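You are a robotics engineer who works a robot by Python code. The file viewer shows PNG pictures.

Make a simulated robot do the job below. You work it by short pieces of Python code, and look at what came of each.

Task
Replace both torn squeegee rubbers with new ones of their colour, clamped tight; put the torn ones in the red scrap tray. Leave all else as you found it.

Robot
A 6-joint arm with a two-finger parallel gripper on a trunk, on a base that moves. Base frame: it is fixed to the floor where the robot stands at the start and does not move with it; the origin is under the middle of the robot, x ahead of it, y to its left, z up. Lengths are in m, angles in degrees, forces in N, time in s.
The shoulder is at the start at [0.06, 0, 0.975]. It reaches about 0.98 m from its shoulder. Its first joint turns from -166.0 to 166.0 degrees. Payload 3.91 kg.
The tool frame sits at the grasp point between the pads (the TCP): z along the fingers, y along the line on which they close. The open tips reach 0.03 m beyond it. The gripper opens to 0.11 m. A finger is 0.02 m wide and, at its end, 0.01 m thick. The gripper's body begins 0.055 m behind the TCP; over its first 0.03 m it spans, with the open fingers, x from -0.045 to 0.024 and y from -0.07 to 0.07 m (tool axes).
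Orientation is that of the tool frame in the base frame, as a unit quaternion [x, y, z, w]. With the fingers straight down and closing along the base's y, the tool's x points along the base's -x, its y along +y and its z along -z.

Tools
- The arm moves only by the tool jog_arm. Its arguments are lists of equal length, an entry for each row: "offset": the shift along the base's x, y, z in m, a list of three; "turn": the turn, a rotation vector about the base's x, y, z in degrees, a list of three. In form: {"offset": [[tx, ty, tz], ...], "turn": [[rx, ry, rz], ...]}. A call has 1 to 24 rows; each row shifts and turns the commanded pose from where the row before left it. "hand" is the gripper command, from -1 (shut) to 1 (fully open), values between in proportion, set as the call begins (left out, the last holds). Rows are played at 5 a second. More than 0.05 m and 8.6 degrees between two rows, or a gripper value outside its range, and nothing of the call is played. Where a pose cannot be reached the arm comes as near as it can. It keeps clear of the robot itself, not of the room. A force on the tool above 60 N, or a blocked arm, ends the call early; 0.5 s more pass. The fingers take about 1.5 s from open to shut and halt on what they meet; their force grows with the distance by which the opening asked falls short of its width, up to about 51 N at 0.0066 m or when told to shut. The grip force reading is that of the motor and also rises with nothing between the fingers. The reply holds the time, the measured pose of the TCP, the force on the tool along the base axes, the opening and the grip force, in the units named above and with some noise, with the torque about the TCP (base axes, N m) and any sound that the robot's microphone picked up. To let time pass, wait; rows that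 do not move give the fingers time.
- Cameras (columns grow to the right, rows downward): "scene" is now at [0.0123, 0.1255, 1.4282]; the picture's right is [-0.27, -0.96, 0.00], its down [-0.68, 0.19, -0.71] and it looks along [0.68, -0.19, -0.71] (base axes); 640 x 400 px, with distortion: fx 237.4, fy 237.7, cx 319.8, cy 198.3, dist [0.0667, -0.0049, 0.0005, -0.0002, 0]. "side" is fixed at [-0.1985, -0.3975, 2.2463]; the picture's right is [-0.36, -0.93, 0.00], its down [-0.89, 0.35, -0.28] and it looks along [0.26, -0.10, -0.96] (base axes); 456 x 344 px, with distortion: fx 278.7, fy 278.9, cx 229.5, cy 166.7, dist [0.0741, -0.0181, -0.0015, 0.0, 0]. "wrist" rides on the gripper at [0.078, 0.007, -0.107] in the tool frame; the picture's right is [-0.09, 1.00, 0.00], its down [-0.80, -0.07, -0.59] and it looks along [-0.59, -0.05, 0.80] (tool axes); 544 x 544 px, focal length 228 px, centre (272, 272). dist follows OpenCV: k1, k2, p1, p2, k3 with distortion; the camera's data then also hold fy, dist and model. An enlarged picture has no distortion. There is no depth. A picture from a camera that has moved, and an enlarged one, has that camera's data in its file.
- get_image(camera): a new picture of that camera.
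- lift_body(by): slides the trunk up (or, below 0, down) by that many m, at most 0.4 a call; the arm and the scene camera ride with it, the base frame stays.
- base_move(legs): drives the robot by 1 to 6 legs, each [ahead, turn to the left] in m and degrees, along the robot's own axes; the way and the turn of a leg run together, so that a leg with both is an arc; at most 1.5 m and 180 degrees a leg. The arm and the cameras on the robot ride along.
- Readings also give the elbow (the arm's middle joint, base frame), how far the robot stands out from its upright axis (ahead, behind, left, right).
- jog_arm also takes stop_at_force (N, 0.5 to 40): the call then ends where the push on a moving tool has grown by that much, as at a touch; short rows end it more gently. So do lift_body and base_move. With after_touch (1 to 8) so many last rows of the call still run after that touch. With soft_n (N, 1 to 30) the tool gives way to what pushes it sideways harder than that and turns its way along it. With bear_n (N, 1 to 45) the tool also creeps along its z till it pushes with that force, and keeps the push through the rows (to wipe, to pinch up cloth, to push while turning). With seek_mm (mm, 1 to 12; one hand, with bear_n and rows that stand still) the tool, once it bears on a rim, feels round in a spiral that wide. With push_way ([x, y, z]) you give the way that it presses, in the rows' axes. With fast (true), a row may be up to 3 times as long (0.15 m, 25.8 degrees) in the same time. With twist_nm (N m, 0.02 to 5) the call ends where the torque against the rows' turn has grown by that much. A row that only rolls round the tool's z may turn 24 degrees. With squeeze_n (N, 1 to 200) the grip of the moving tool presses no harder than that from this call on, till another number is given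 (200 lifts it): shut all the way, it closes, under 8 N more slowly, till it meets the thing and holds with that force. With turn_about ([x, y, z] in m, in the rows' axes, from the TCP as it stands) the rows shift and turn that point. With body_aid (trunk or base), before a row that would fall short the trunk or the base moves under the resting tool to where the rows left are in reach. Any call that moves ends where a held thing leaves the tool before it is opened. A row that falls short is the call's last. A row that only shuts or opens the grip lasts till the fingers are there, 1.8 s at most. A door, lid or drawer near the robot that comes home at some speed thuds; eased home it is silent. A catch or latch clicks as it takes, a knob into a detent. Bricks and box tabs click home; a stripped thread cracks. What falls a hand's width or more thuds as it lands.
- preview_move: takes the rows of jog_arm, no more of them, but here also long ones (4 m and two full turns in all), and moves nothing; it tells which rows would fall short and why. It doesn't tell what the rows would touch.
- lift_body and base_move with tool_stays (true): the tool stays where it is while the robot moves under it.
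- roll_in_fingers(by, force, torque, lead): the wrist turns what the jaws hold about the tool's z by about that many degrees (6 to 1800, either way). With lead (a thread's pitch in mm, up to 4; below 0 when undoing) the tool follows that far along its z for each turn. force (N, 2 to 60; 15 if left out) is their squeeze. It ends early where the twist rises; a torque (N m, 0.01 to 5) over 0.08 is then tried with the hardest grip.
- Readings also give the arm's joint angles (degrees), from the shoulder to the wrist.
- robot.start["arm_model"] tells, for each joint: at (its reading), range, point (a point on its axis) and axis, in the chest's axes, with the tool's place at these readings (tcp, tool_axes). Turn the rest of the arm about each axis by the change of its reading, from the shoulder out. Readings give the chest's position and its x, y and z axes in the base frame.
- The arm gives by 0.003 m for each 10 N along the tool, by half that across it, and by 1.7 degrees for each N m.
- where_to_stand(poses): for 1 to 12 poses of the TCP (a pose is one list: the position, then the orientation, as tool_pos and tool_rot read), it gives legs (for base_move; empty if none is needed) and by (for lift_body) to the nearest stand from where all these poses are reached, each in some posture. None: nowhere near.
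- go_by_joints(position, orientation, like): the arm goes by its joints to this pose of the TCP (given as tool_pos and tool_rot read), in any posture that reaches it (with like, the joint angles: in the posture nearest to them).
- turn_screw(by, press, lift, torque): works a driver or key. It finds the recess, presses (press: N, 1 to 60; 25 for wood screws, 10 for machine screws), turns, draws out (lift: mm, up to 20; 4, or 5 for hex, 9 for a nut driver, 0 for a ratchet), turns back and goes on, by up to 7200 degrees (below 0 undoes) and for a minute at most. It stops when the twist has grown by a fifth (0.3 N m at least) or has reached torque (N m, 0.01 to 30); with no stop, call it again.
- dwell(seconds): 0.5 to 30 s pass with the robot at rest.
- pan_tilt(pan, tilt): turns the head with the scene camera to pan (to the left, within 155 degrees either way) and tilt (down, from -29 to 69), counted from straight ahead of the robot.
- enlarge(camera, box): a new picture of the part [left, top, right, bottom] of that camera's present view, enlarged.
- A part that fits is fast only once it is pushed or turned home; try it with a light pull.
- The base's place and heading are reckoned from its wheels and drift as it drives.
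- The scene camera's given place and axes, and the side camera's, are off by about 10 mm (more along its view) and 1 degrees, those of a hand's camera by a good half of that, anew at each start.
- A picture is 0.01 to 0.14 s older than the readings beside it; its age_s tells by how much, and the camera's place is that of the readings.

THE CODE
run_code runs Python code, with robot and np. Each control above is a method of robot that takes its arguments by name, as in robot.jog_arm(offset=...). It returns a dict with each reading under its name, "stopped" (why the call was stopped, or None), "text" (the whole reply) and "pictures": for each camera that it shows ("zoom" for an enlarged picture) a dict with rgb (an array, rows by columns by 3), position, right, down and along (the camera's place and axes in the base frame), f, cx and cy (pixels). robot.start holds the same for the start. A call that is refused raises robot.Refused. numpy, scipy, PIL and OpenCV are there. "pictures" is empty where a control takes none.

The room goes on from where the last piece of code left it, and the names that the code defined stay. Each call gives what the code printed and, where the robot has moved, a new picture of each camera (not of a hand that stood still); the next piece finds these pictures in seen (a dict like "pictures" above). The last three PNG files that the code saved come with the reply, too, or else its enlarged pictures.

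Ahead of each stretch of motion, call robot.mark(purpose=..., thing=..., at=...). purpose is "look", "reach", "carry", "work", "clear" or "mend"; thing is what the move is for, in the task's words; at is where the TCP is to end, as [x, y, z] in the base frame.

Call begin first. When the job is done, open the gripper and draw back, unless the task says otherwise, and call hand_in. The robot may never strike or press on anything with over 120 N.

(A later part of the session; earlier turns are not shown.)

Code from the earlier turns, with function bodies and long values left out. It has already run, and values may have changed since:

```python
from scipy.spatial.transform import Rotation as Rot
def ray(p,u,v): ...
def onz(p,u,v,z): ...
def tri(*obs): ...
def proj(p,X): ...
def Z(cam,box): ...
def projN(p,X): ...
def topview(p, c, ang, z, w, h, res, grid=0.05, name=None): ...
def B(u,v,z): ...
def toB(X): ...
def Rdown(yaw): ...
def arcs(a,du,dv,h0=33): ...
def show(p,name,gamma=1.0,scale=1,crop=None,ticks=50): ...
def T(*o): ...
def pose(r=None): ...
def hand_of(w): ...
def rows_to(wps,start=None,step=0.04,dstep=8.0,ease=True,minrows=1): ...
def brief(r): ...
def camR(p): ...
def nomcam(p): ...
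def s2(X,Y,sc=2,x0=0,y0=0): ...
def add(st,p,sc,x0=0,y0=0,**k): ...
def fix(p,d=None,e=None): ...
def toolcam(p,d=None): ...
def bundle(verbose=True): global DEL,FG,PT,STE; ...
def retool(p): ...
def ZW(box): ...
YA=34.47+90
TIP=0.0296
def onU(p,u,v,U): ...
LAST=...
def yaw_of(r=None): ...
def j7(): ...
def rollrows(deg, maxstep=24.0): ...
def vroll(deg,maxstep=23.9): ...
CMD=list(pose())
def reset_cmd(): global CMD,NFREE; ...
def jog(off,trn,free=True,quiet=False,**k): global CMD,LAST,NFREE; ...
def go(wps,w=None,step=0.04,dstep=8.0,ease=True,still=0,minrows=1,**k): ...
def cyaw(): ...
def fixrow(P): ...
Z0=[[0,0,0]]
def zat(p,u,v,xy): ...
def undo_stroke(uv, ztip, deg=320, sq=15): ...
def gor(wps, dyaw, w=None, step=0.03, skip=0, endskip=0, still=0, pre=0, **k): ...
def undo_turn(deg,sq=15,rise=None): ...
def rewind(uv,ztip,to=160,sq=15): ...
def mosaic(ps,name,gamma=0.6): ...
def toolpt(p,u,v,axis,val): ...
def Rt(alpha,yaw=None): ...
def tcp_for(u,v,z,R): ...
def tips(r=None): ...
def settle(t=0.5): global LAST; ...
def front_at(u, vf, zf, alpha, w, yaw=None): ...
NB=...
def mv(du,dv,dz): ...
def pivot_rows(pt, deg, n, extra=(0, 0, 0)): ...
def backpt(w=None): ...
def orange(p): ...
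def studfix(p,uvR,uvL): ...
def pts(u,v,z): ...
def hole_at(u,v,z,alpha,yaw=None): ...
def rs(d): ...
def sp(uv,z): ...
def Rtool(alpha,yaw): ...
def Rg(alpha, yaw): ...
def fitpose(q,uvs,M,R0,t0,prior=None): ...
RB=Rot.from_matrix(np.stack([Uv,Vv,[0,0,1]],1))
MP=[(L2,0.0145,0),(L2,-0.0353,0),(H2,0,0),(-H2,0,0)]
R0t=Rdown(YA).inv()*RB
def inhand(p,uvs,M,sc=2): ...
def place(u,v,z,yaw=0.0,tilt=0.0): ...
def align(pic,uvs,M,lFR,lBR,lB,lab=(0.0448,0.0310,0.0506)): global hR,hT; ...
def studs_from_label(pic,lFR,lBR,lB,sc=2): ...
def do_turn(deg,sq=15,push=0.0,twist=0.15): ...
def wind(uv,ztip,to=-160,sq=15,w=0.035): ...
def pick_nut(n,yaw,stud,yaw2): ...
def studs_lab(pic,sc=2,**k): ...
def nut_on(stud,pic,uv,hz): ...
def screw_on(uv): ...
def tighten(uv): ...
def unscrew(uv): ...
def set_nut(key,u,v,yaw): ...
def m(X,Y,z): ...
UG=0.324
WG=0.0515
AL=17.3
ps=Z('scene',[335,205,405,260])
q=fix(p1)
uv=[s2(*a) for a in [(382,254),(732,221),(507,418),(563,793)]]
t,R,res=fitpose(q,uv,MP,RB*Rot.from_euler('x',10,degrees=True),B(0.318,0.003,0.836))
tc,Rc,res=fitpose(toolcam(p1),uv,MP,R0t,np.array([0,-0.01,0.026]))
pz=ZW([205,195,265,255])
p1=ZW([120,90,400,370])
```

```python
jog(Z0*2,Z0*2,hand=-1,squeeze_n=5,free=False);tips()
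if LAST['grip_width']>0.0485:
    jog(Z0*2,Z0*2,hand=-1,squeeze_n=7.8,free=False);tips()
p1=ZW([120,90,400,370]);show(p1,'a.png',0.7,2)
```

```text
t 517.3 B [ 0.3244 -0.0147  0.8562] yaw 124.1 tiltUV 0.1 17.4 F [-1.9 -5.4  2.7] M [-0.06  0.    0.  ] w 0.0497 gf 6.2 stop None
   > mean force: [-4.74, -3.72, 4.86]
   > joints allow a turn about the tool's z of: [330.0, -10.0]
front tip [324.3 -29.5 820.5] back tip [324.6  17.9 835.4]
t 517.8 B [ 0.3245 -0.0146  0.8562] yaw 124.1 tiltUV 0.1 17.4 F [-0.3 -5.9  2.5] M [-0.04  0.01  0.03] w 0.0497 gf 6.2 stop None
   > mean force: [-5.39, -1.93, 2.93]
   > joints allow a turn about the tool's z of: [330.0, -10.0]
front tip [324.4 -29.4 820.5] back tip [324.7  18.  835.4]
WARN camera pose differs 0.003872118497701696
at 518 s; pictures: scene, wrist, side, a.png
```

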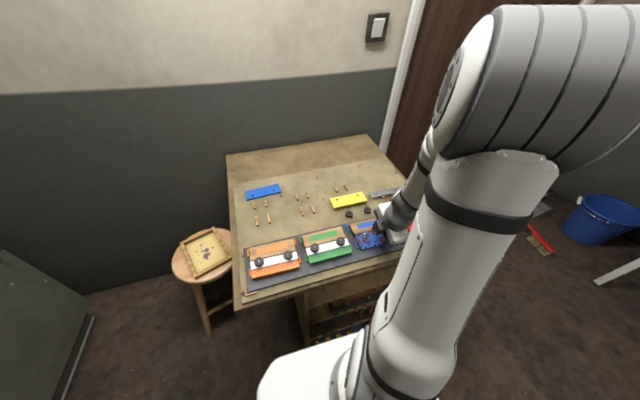

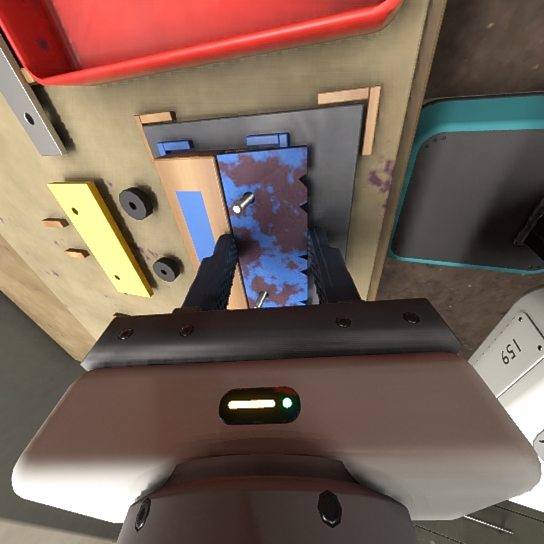

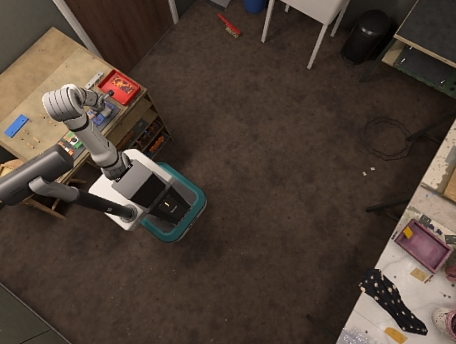

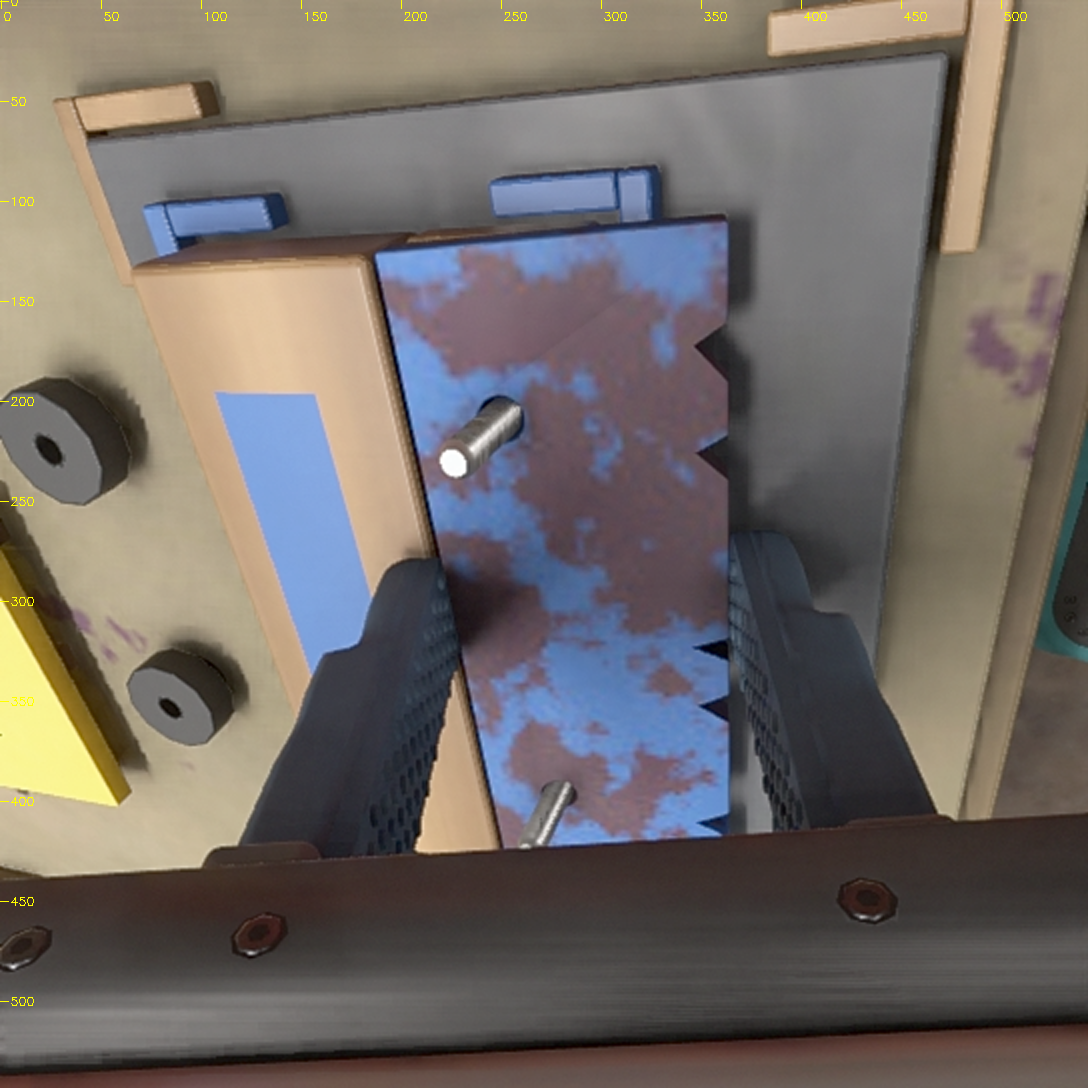

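```python
uv=[s2(*a) for a in [(377,253),(727,221),(501,418),(558,793)]]
tc,Rc,res=fitpose(toolcam(p1),uv,MP,R0t,np.array([0,-0.01,0.026]));print(tc*1000,np.degrees((R0t.inv()*Rc).as_rotvec()),res)
Hloc=tc+Rc.apply([0,0,-0.0035]);print('Hloc',Hloc*1000)
print('hole by cmd',toB(CMD[0]+CMD[1].apply(Hloc))*1000,'by meas',toB(pose()[0]+pose()[1].apply(Hloc))*1000)
def tipz(P,R,w=0.0497):
    a=toB(P+R.apply([0,w/2,TIP]));b=toB(P+R.apply([0,-w/2,TIP]));return np.round(a*1000,1),np.round(b*1000,1)
print(tipz(*CMD))
W=[hole_at(0.3181,0.0044,z,a,YA) for z,a in ((0.8335,16),(0.837,10),(0.8405,3.5),(0.846,3.5))]
for P,R in W: print(tipz(P,R))
```

```text
[ -5.8992 -10.8628  27.4662] [-3.7485  0.4971 -0.0781] [-0.1 -0.2 -0.2  0.1  0.4  0.1 -0.  -0. ]
Hloc [ -5.9297 -10.634   30.9586]
hole by cmd [318.0703   7.442  830.3226] by meas [318.6745   4.8767 829.8555]
(array([324. , -26.8, 821.1]), array([324. ,  20.6, 835.8]))
(array([324. , -30.1, 825. ]), array([324. ,  17.7, 838.7]))
(array([324. , -30.8, 832.2]), array([324. ,  18.2, 840.8]))
(array([324. , -31.1, 839.7]), array([324. ,  18.5, 842.7]))
(array([324. , -31.1, 845.2]), array([324. ,  18.5, 848.2]))
at 518 s; pictures: none, as the robot has not moved
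```

```python
robot.mark(purpose='carry',thing='torn blue rubber',at=list(B(0.467,0.03,0.8165+TIP)))
W=[hole_at(0.3181,v,z,a,YA) for v,z,a in ((0.0052,0.8335,16),(0.0046,0.837,10),(0.0044,0.8405,3.7),(0.0044,0.846,3.7))]
go(W,step=0.002,dstep=2,ease=False,still=1,free=False);tips()
p1=ZW([120,90,400,370]);show(p1,'a.png',0.7,2)
```

```text
t 520.5 B [ 0.3238 -0.0082  0.8754] yaw 124.3 tiltUV -0.1 4.1 F [-0.2 -0.5 -0.2] M [ 0.01 -0.01  0.04] w 0.0497 gf 6.4 stop None
   > joints allow a turn about the tool's z of: [290.0, -50.0]
front tip [323.7 -30.8 844.1] back tip [323.9  18.7 847.7]
at 521 s; pictures: scene, wrist, side, a.png
```

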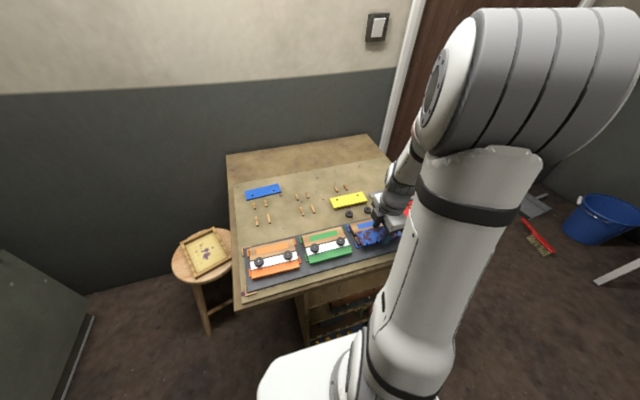

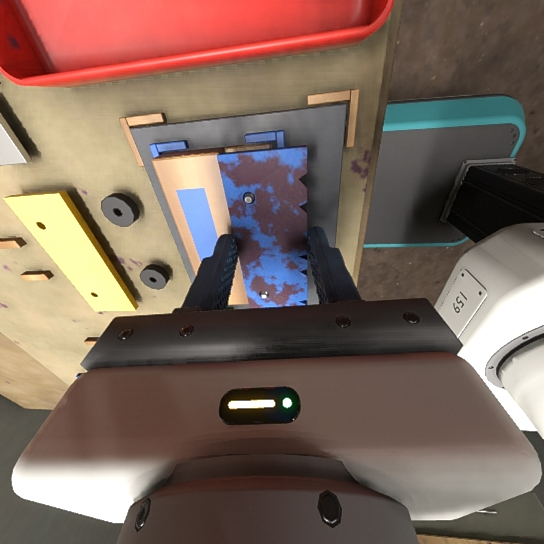

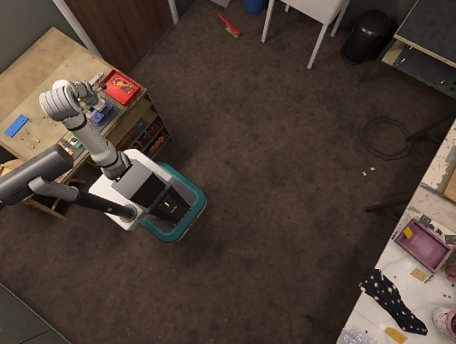

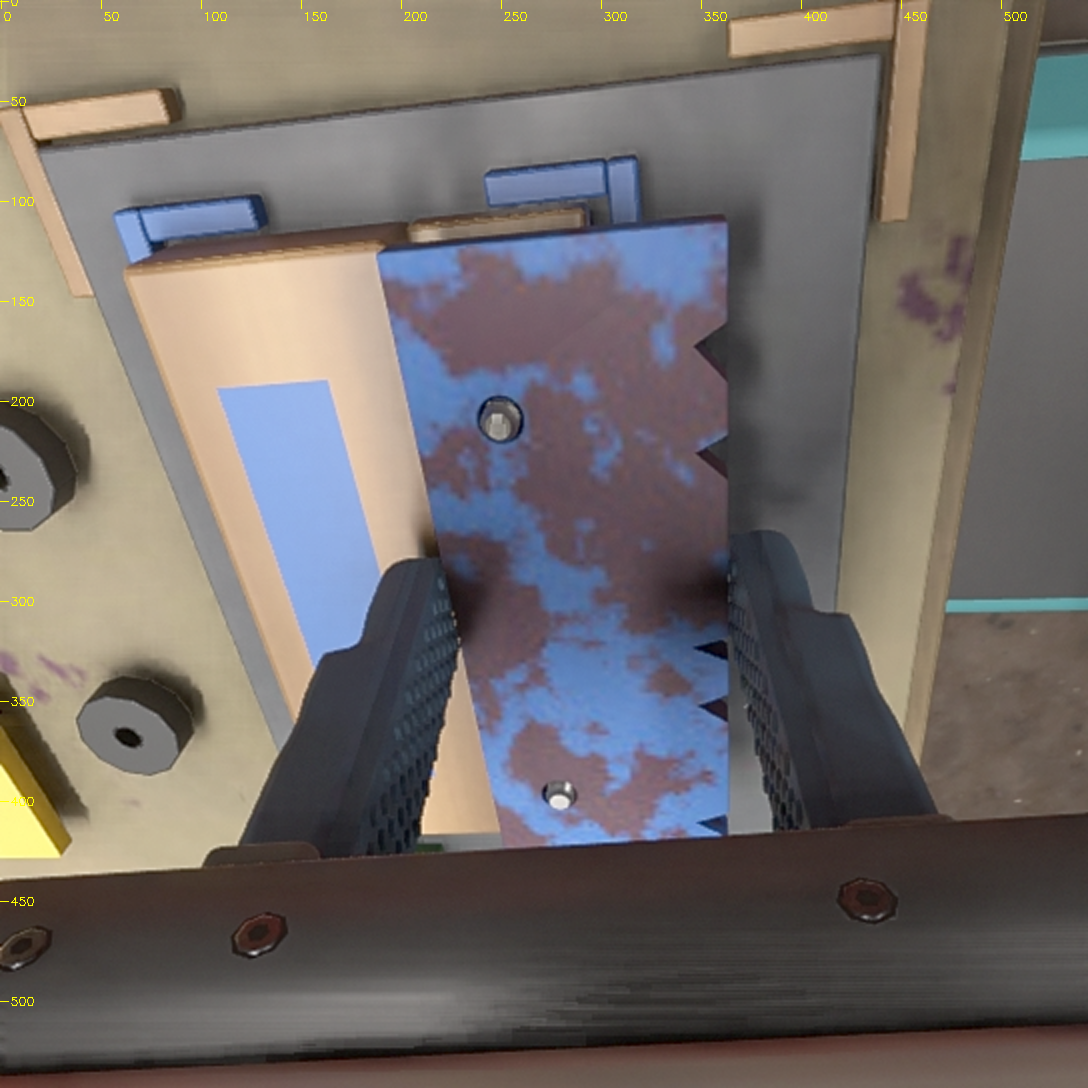

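```python
o1=[[0,0,0.003],[0,0,0.005],[0,0,0.007],[0,0,0.007]]
st=(CMD[0]+np.array([0,0,0.022]),CMD[1])
Ra=Rtool(3.7,YA-20);Rb=Rtool(3.7,YA-80);Rc_=Rtool(3.7,YA-90)
W=[(tcp_for(0.355,0.003,0.878,Ra),Ra),(tcp_for(0.455,0.024,0.872,Rb),Rb),(tcp_for(0.468,0.027,0.852,Rc_),Rc_)]
off,trn=rows_to(W,st,0.02,8,True,1)
pv=robot.preview_move(offset=(o1+off)[:24],turn=(Z0*4+trn)[:24]);print(pv['text'][:200],len(off))
if 'every row' in pv['text']:
    jog(o1+off+Z0,Z0*4+trn+Z0);tips()
    p1=ZW([100,40,440,380]);show(p1,'a.png',0.8,2)
```

```text
every row is in reach 13
t 524.5 B [0.4671 0.0262 0.8815] yaw 34.3 tiltUV 3.8 0.0 F [-0.1 -0.1 -1.1] M [0.01 0.01 0.01] w 0.0497 gf 6.5 stop None
   > joints allow a turn about the tool's z of: [210.0, -130.0]
front tip [493.9  26.2 853.6] back tip [444.3  26.3 850.3]
at 525 s; pictures: scene, wrist, side, a.png
```

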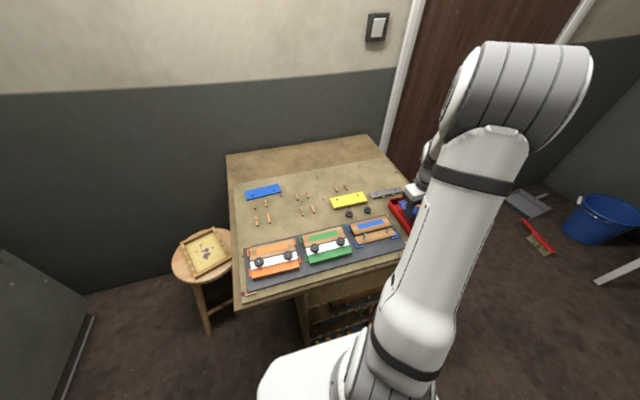

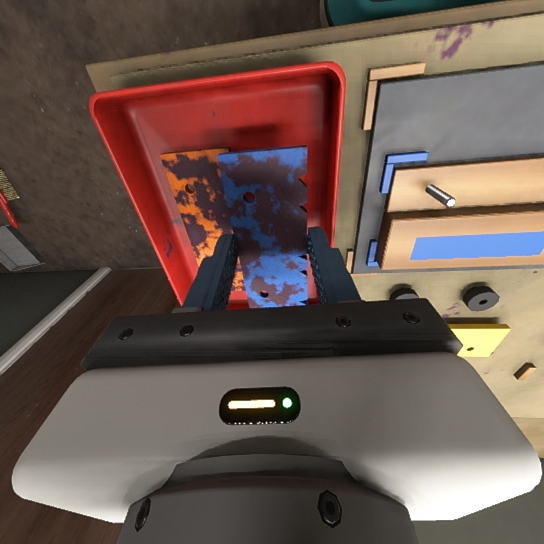

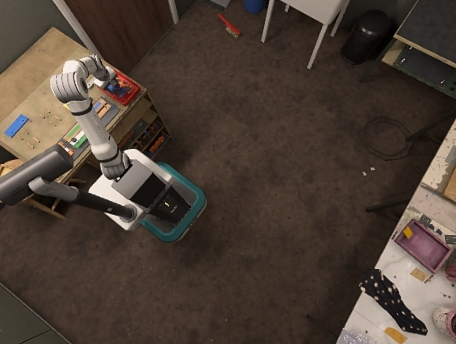

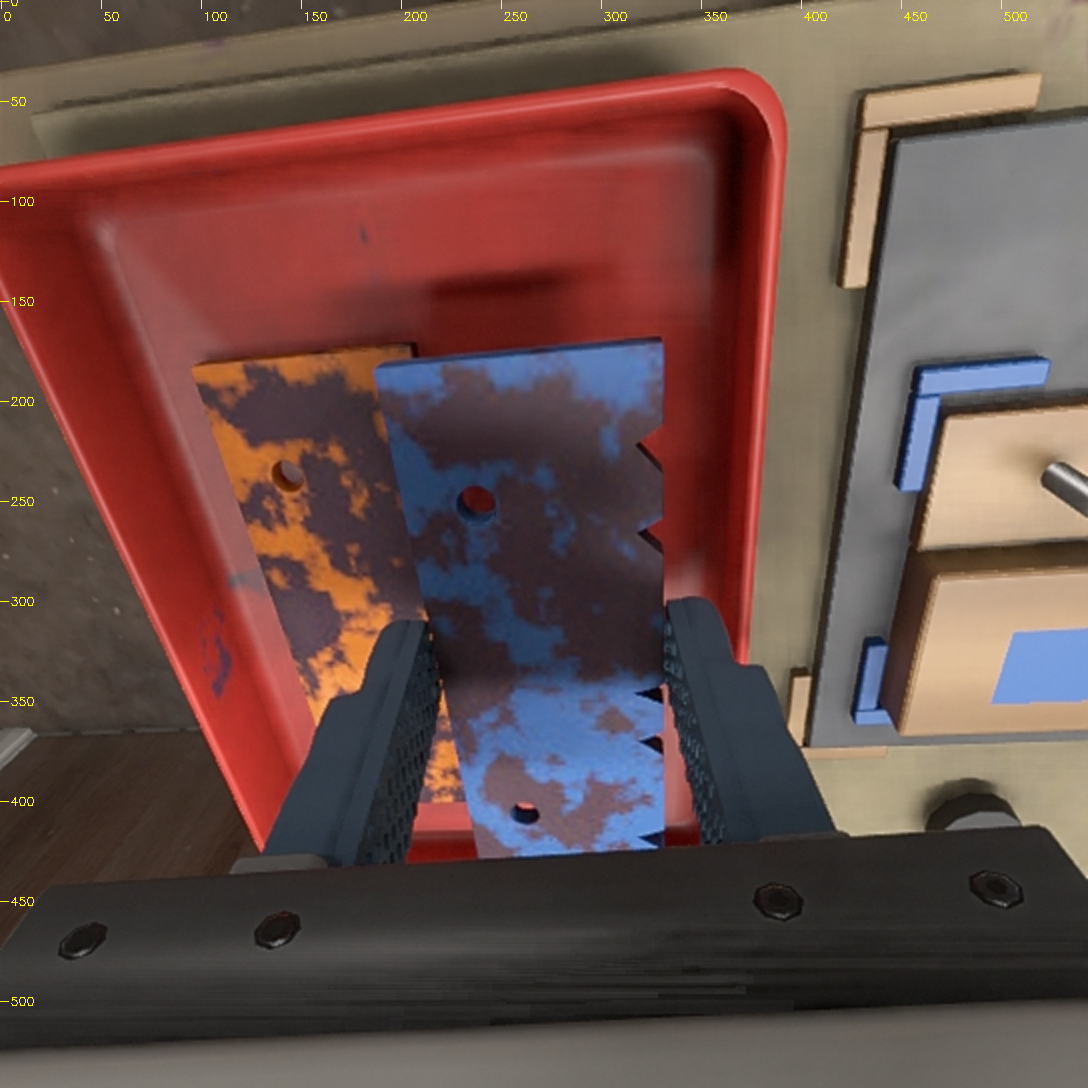

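```python
q=fix(p1)
print('orange',m(193,368,0.8195),m(411,347,0.8195))
print('rim outer/inner',m(783,200,0.836),m(760,200,0.836),m(752,600,0.836),m(735,600,0.836))
print('floor edge',m(715,200,0.8125),m(703,580,0.8125))
print('stud R',m(1053,478,0.8533))
uv=[s2(*a) for a in [(377,367),(661,342),(476,505),(525,813)]]
tc,Rc,res=fitpose(toolcam(p1),uv,MP,R0t,np.array([0,-0.01,0.026]));p,R=pose()
for pt in ((0.0647,0.0145,0),(0.0647,-0.0353,0),(-0.0647,0.0145,-0.007),(-0.0647,-0.0353,-0.007)): print(np.round(toB(p+R.apply(tc+Rc.apply(pt)))*1000,1))
# finger thickness from the picture
for a in ((720,610),(727,664),(763,666),(770,705),(833,836)): print(np.round(toolpt(p1,*s2(*a),0,0.010)*1000,1))
```

```text
orange [545.7 -30.8 819.5] [495.9 -30.8 819.5]
rim outer/inner [423.1 -49.5 836. ] [426.9 -49.9 836. ] [423.2  24.8 836. ] [427.   24.6 836. ]
floor edge [432.  -50.1 812.5] [431.9  30.  812.5]
stud R [374.7  -4.8 853.3]
[494.4 -32.5 852.4]
[444.7 -32.7 856.2]
[493.4  97.  847.6]
[443.8  96.8 851.4]
[10.  35.6 22.5]
[10.  33.1  1.5]
[10.  39.1 -0.1]
[ 10.   37.5 -12.3]
[ 10.   38.4 -43.1]
at 525 s; pictures: none, as the robot has not moved
```

```python
jog([mv(0.0005,0,-0.005)]*5+[mv(0,0,-0.002)]*7,Z0*12,stop_at_force=2.0,free=False);tips()
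p1=ZW([100,40,440,380]);show(p1,'a.png',0.8,1)
```

```text
t 526.7 B [0.4684 0.0251 0.8525] yaw 34.3 tiltUV 3.8 0.0 F [-0.7  0.7  0.7] M [-0.02  0.    0.01] w 0.0497 gf 6.7 stop stopped in row 9: the force on the tool changed by as much as was asked; the commanded pose now lies on the row's line, as far along as the tool got
   > joints allow a turn about the tool's z of: [210.0, -130.0]
   > stopped in row 9: the force on the tool changed by as much as was asked; the commanded pose now lies on the row's line, as far along as the tool got
front tip [495.2  25.1 824.6] back tip [445.6  25.2 821.3]
at 527 s; pictures: scene, wrist, side, a.png
```

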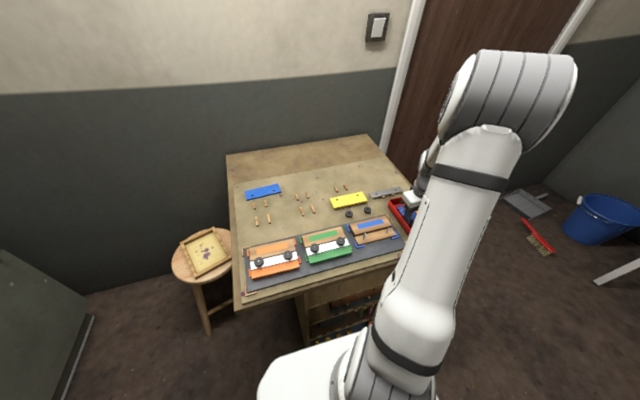

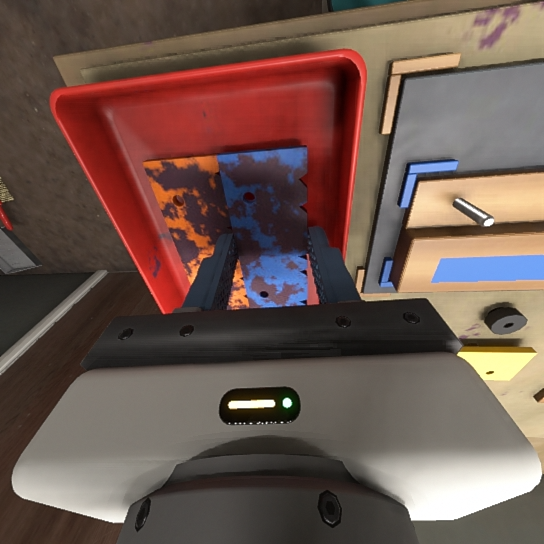

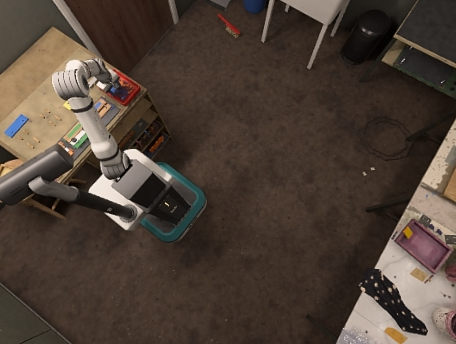

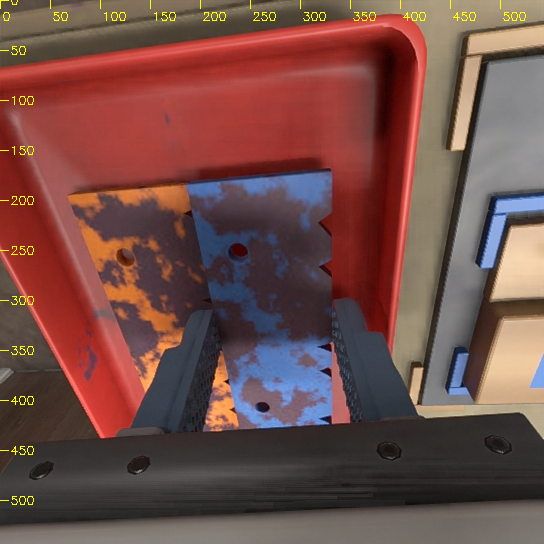

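```python
jog([mv(-0.0022,0,0)]+[mv(0,0,-0.002)]*5,Z0*6,stop_at_force=2.5,free=False);tips()
p1=ZW([100,40,440,380]);show(p1,'a.png',0.8,1)
```

```text
t 528.2 B [0.4658 0.0264 0.848 ] yaw 34.3 tiltUV 3.8 0.0 F [-0.5 -0.2  0.5] M [ 0.01 -0.02 -0.02] w 0.0497 gf 6.0 stop stopped in row 5: the force on the tool changed by as much as was asked; the commanded pose now lies on the row's line, as far along as the tool got
   > joints allow a turn about the tool's z of: [210.0, -130.0]
   > stopped in row 5: the force on the tool changed by as much as was asked; the commanded pose now lies on the row's line, as far along as the tool got
front tip [492.6  26.4 820.1] back tip [443.   26.5 816.8]
at 528 s; pictures: scene, wrist, side, a.png
```

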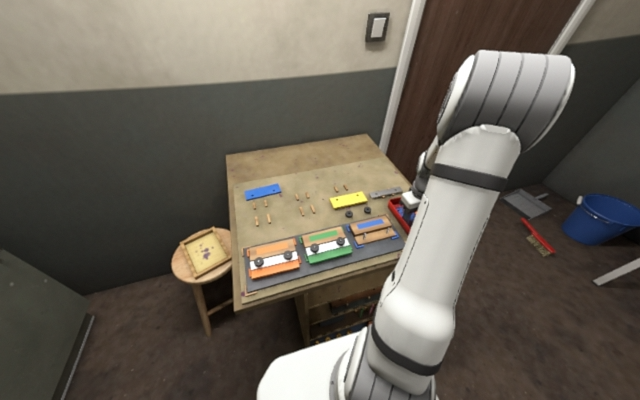

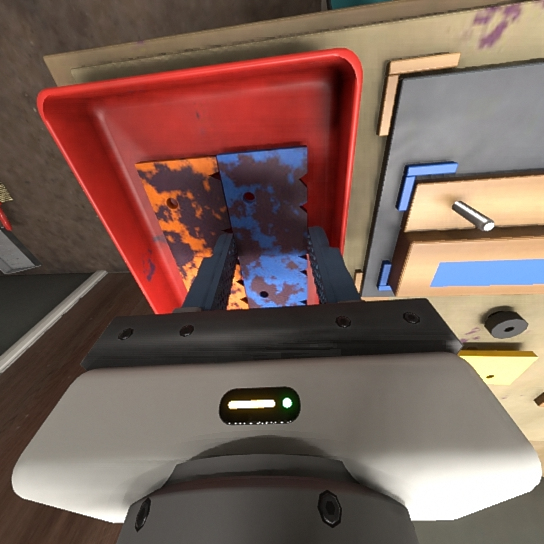

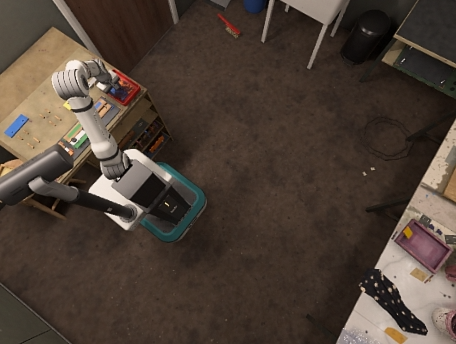

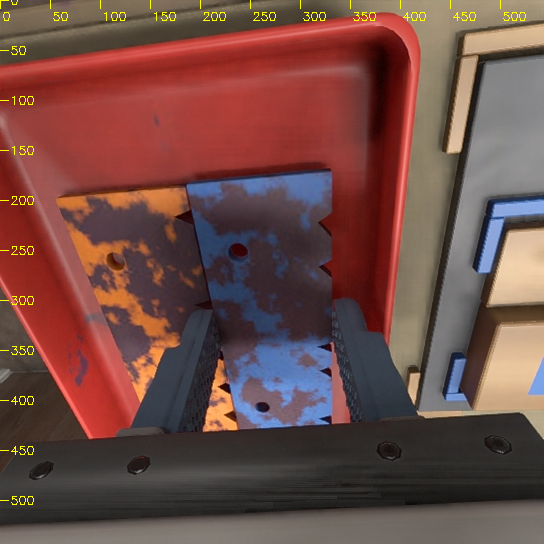

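```python
robot.mark(purpose='clear',thing='torn blue rubber',at=list(B(0.466,0.026,0.895)))
jog(Z0*2+[mv(0,0,0.003),mv(0,0,0.01),mv(0,0,0.02)],Z0*5,hand=hand_of(0.0542),squeeze_n=200,quiet=True)
pt_=ZW([100,40,440,380])
print(NB)
YN=YA-180+4.1
cN=np.array([0.007,0.3198]);Rn=Rdown(YN)
robot.mark(purpose='reach',thing='new blue rubber',at=list(B(cN[0],cN[1],0.8125+TIP)))
W=[(B(0.43,0.06,0.925),Rdown(cyaw()-8)),(B(0.06,0.29,0.915),Rdown(YN+8)),(B(cN[0],cN[1],0.842+TIP),Rn)]
off,trn=rows_to(W,tuple(CMD),0.045,8,True,1)
pv=robot.preview_move(offset=off,turn=trn);print(pv['text'][:300],len(off))
if 'every row' in pv['text']:
    jog(off+Z0*2,trn+Z0*2,hand=hand_of(0.06));tips()
    p1=ZW([130,100,410,380]);show(p1,'a.png',0.8,2)
show(pt_,'b.png',0.8,1)
```

```text
{'FR': array([0.0733, 0.2997, 0.8163]), 'FL': array([-0.0553,  0.2904,  0.8163]), 'BL': array([-0.0588,  0.3396,  0.8163]), 'hR': array([0.0477, 0.3123, 0.8163]), 'hL': array([-0.032 ,  0.3066,  0.8163])}
every row is in reach 14
t 533.3 B [0.0078 0.3193 0.8706] yaw -51.4 tiltUV -0.2 -0.4 F [-0.  -0.7 -0.1] M [ 0.03 -0.01  0.  ] w 0.0597 gf 0.0 stop None
   > mean force: [0.19, 0.52, 0.58]
   > joints allow a turn about the tool's z of: [70.0, -270.0]
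front tip [  9.8 289.3 841.2] back tip [  5.5 348.9 840.8]
at 533 s; pictures: scene, wrist, side, a.png, b.png
```

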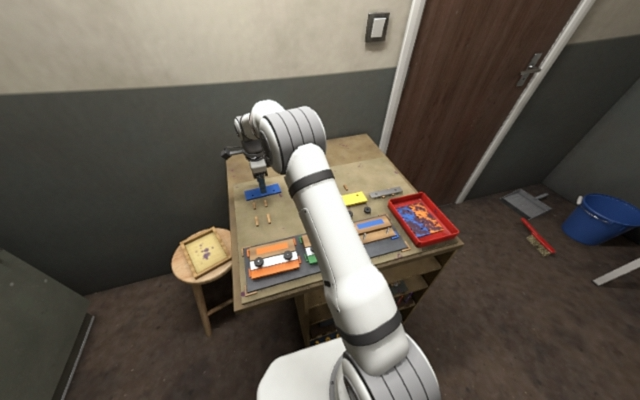

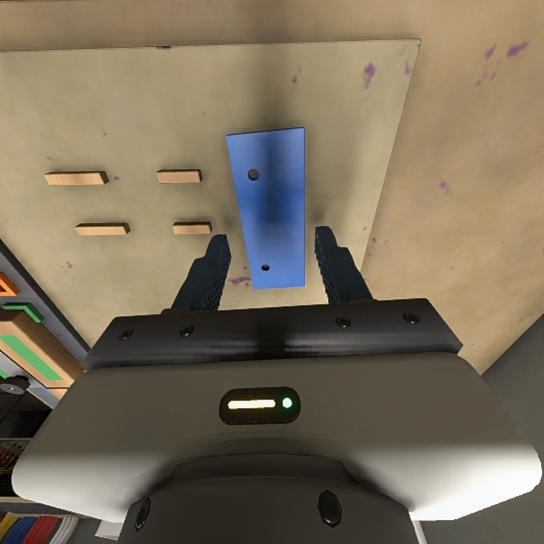

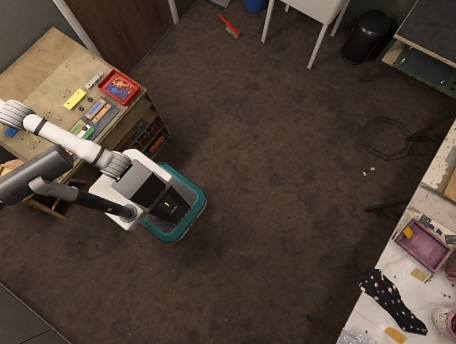

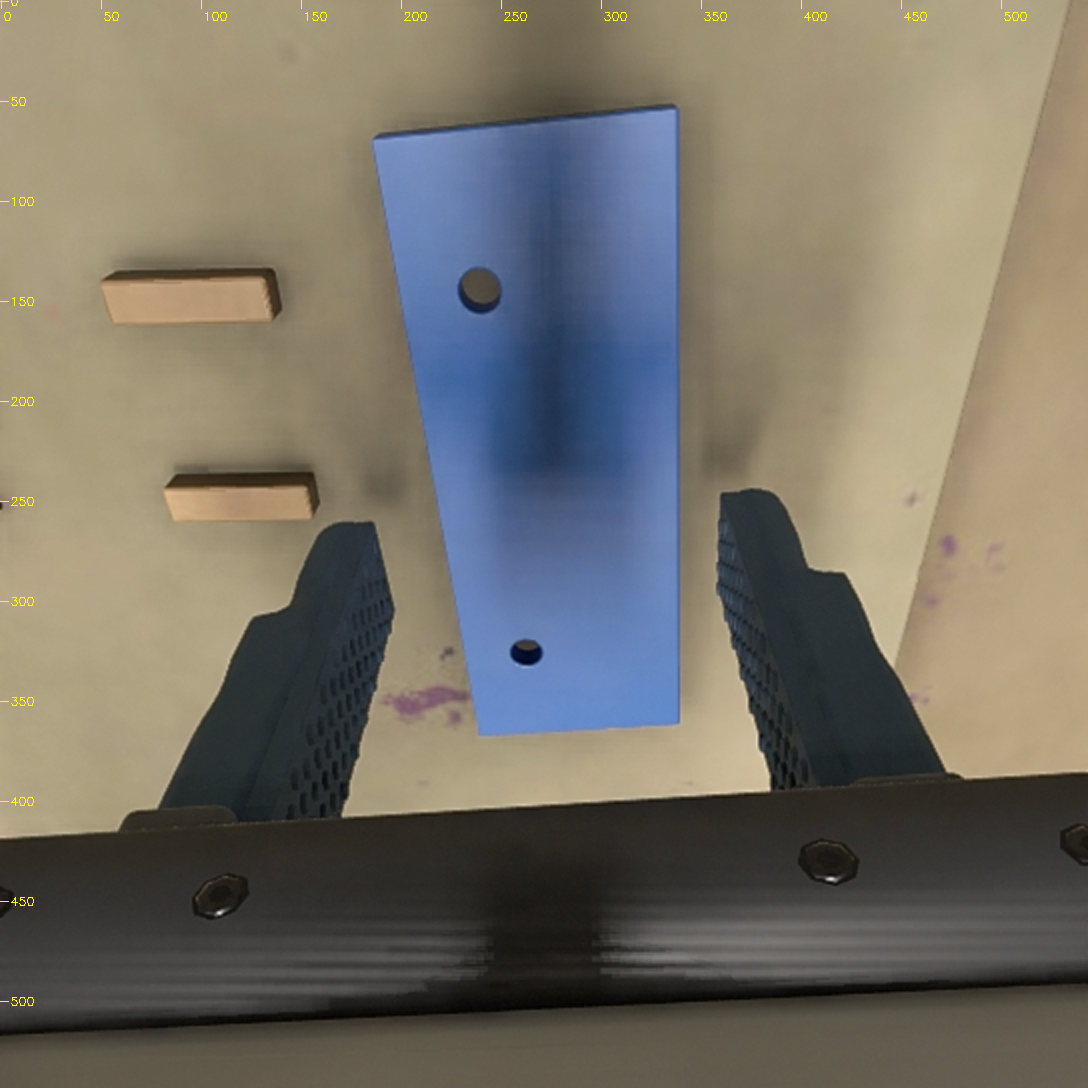

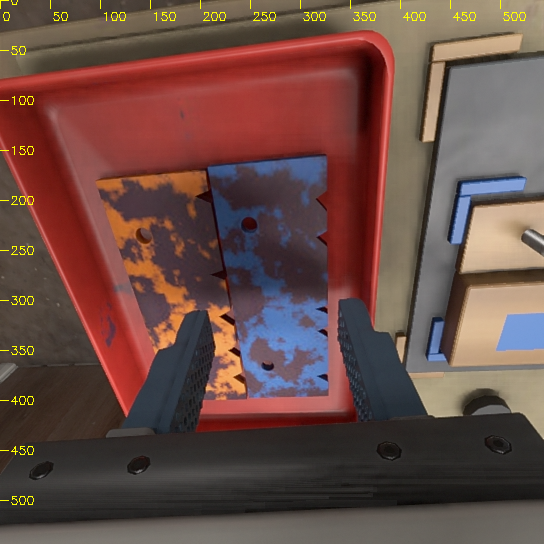

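```python
q=fix(p1)
C=np.array([m(374,140,0.8163),m(678,108,0.8163),m(680,722,0.8163),m(479,736,0.8163)]);print(C)
Hh=np.array([m(480,290,0.8163),m(526,652,0.8163)]);print(Hh,np.linalg.norm(Hh[0]-Hh[1]))
cen=C.mean(0);d=(C[3]-C[0])+(C[2]-C[1]);print(cen,np.degrees(np.arctan2(d[1],d[0])),np.linalg.norm(d)/2,np.linalg.norm(C[1]-C[0]),np.linalg.norm(C[2]-C[3]))
uv=[s2(*a) for a in [(374,140),(678,108),(480,290),(526,652),(680,722),(479,736)]]
M6=MP+[(-0.0647,-0.0353,0),(-0.0647,0.0145,0)]
t,R,res=fitpose(q,uv,M6,Rot.from_euler('z',184,degrees=True)*RB,B(0.007,0.31,0.8163));print(toB(t)*1000,(RB.inv()*R).as_euler('zyx',degrees=True),res)
print('cmd',toB(CMD[0])*1000,cyaw())
```

```text
[[-55.7 291.5 816.3]
 [-59.1 340.5 816.3]
 [ 68.4 349.2 816.3]
 [ 72.4 299.6 816.3]]
[[-32.3 307.1 816.3]
 [ 46.9 312.3 816.3]] 79.37052349581676
[  6.5 320.2 816.3] 3.7605107057569422 128.07575883046724 49.11781754109195 49.76102892826872
[  7.9604 309.7758 814.6391] [-176.23     -0.3352   -0.8853] [-0.4 -0.5 -0.3  0.1  0.6  0.4  0.4 -0.4 -0.5  0.2  0.2  0.2]
cmd [  7.3751 319.5514 871.1   ] -51.43467606878205
at 533 s; pictures: none, as the robot has not moved
```

```python
YN=YA-180+3.8;Rn=Rdown(YN)
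go([(B(0.0069,0.3204,0.8118+TIP),Rn)],step=0.008,still=1,quiet=True)
jog(Z0,Z0,hand=-1,squeeze_n=15,free=False);tips()
p1=ZW([130,100,410,380]);show(p1,'a.png',0.8,2)
```

```text
t 535.8 B [0.0079 0.3192 0.8419] yaw -51.8 tiltUV -0.0 -0.2 F [-0.5 -1.7  1.6] M [0.05 0.   0.03] w 0.0496 gf 8.9 stop None
   > mean force: [-0.45, -0.08, 0.53]
   > joints allow a turn about the tool's z of: [70.0, -270.0]
front tip [  9.5 294.4 812.4] back tip [  6.3 343.9 812.2]
at 536 s; pictures: scene, wrist, side, a.png
```

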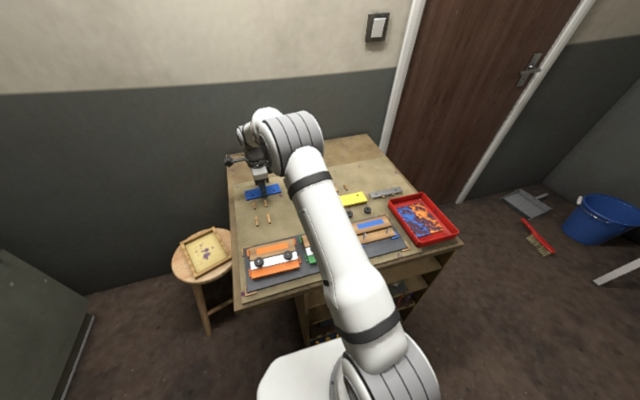

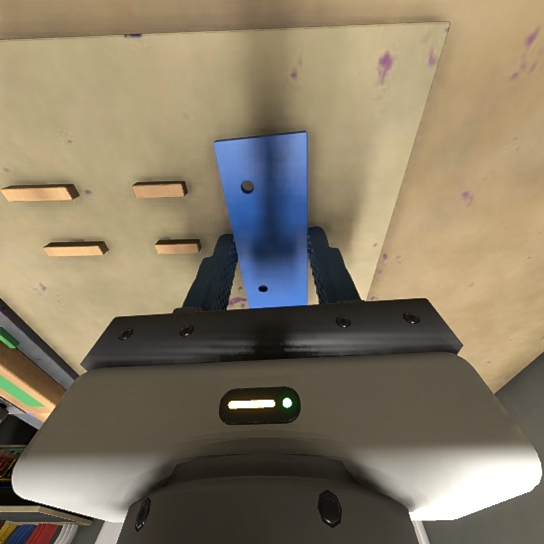

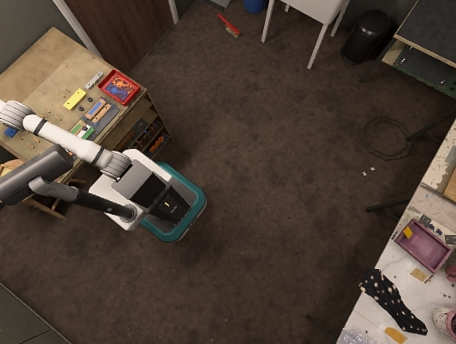

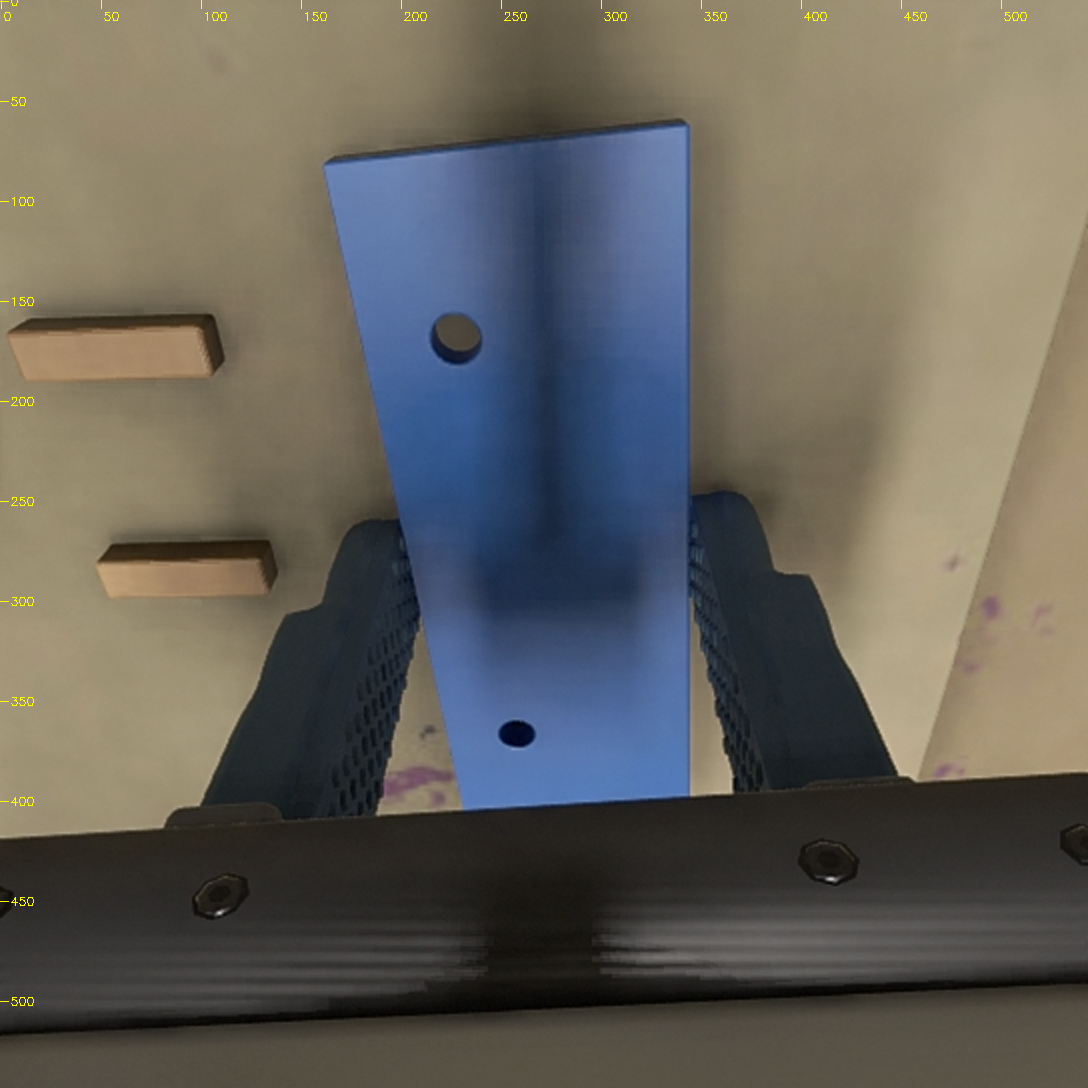

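```python
hT,hR=inhand(p1,[(324,164),(688,125),(457,338),(517,733)],MP)
P,R=place(0.3184,0.0044,0.868);print(toB(P)*1000,np.round(R.as_rotvec(),3))
robot.mark(purpose='carry',thing='new blue rubber',at=list(place(0.3184,0.0044,0.843)[0]))
y0=cyaw()
W=[(B(0.010,0.318,0.875),Rdown(y0+2)),(B(0.06,0.27,0.925),Rdown(y0+30)),(B(0.16,0.17,0.93),Rdown(y0+90)),(B(0.27,0.05,0.925),Rdown(y0+150)),(P+np.array(mv(-0.004,0.004,0.012)),Rdown(YA-4)),(P,R)]
off,trn=rows_to(W,tuple(CMD),0.035,8.4,True,1)
print(len(off),np.abs(np.array(trn)).max())
pv=robot.preview_move(offset=off[:24],turn=trn[:24]);print(pv['text'][:300])
```

```text
in hand [  0.6987 -10.6219  26.6332] [0.0024 0.3844 0.0451] [ 0.2 -0.2 -0.1 -0.1 -0.1  0.3  0.  -0.1  0. ]
[317.5143  -6.2202 894.6283] [ 2.777 -1.463  0.009]
23 8.2865081345946
every row is in reach
at 536 s; pictures: scene, wrist, side
```

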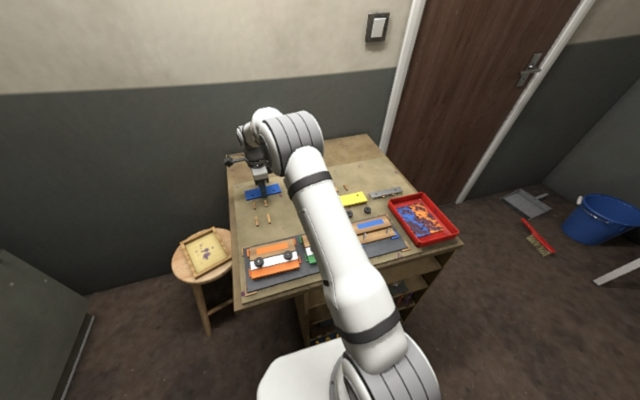

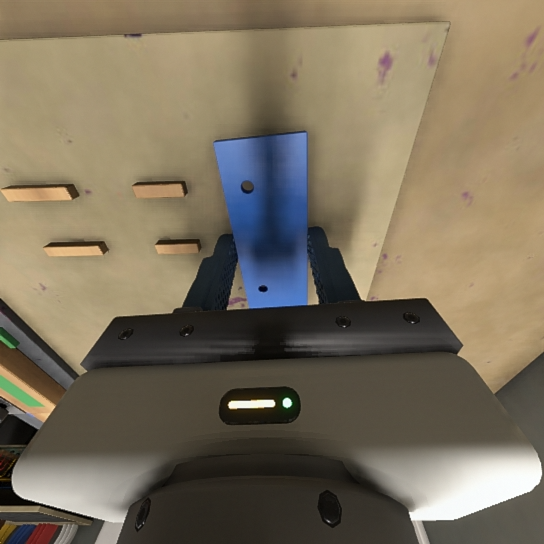

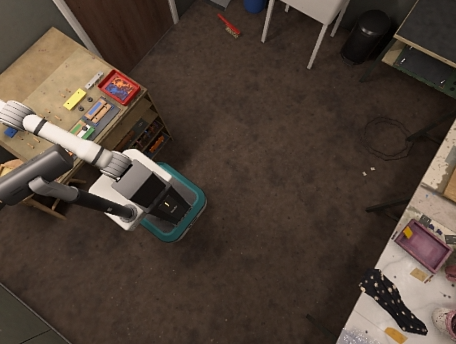

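```python
print(np.round(np.array(off[:4])*1000,1))
jog(off+Z0,trn+Z0);tips()
settle(0.5)
p1=ZW([150,110,390,350]);show(p1,'a.png',0.7,2)
```

```text
[[ -0.1  -1.7  17.2]
 [ -1.9 -12.3  24.1]
 [ -3.3 -20.2  14.8]
 [ -3.3 -20.2  14.8]]
t 537.6 B [0.0721 0.2611 0.9252] yaw -16.2 tiltUV 0.3 0.2 F [ 1.1 -0.2  0. ] M [0.02 0.01 0.03] w 0.0389 gf 0.1 stop stopped in row 7: the held thing left the tool; the commanded pose is now the measured one
   > joints allow a turn about the tool's z of: [110.0, -230.0]
   > stopped in row 7: the held thing left the tool; the commanded pose is now the measured one
front tip [ 84.6 246.1 895.6] back tip [ 59.9 276.2 895.6]
t 538.4 B [0.0701 0.2613 0.9265] yaw -16.1 tiltUV 0.4 0.4 F [ 0.4 -0.1  0.6] M [-0.03  0.01  0.  ] w 0.0274 gf 0.1 stop None
   > mean force: [0.18, 0.16, -0.02]
at 539 s; pictures: scene, wrist, side, a.png
```

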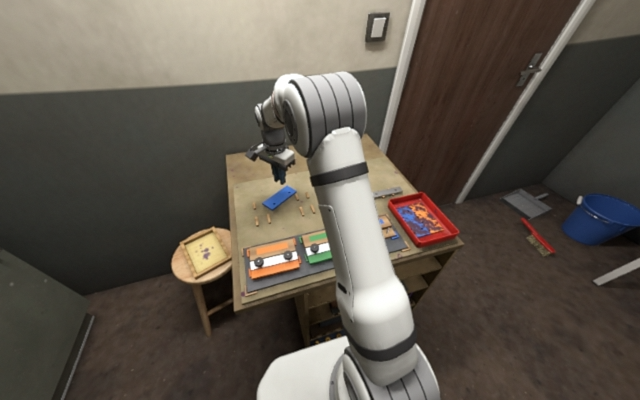

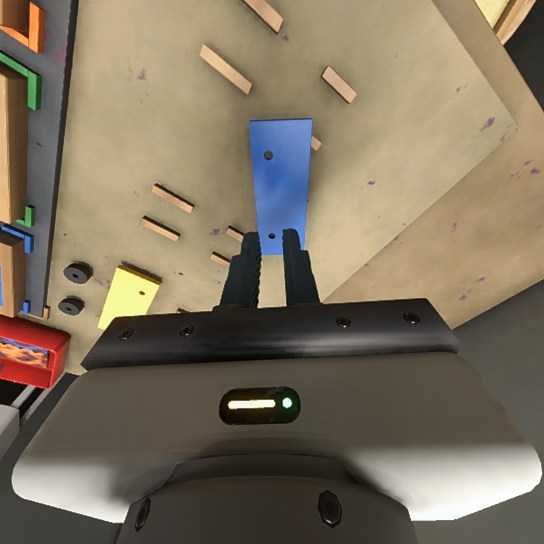

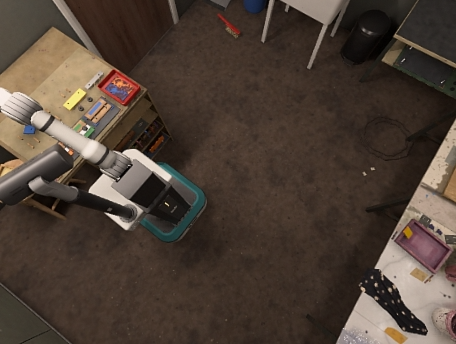

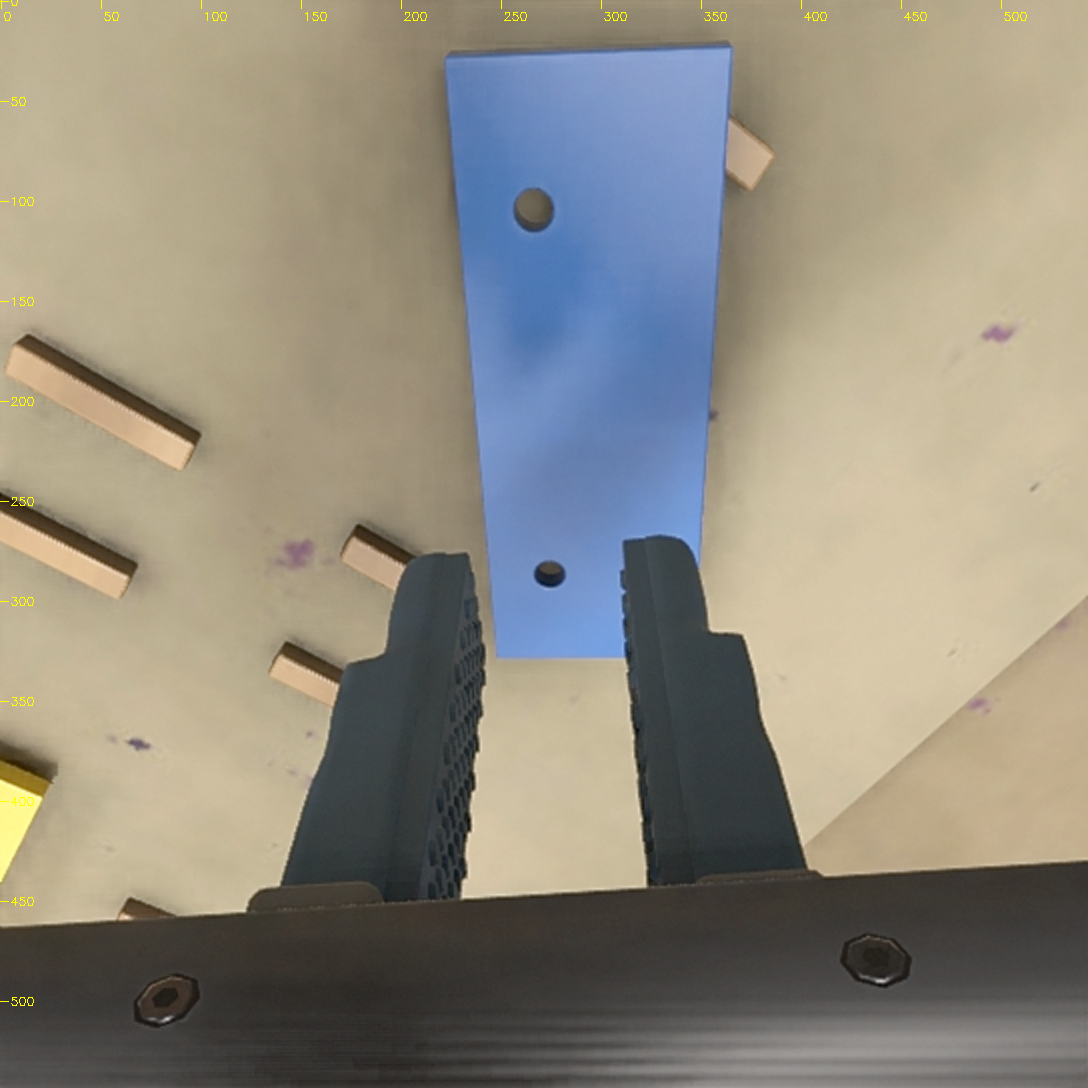

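```python
LAST=robot.dwell(seconds=0.5) if False else LAST
p1=ZW([200,100,380,280]);show(p1,'a.png',0.7,2)
ps=Z('scene',[240,165,330,235]);show(ps,'b.png',0.8,1.5)
print(pose(),LAST['grip_width'])
```

```text
(array([0.7856, 0.3584, 0.9265]), Rotation.from_matrix(array([[-0.9607,  0.2773,  0.0099],
                            [ 0.2773,  0.9608, -0.0014],
                            [-0.0099,  0.0014, -0.9999]]))) 0.0274
at 540 s; pictures: a.png, b.png
```

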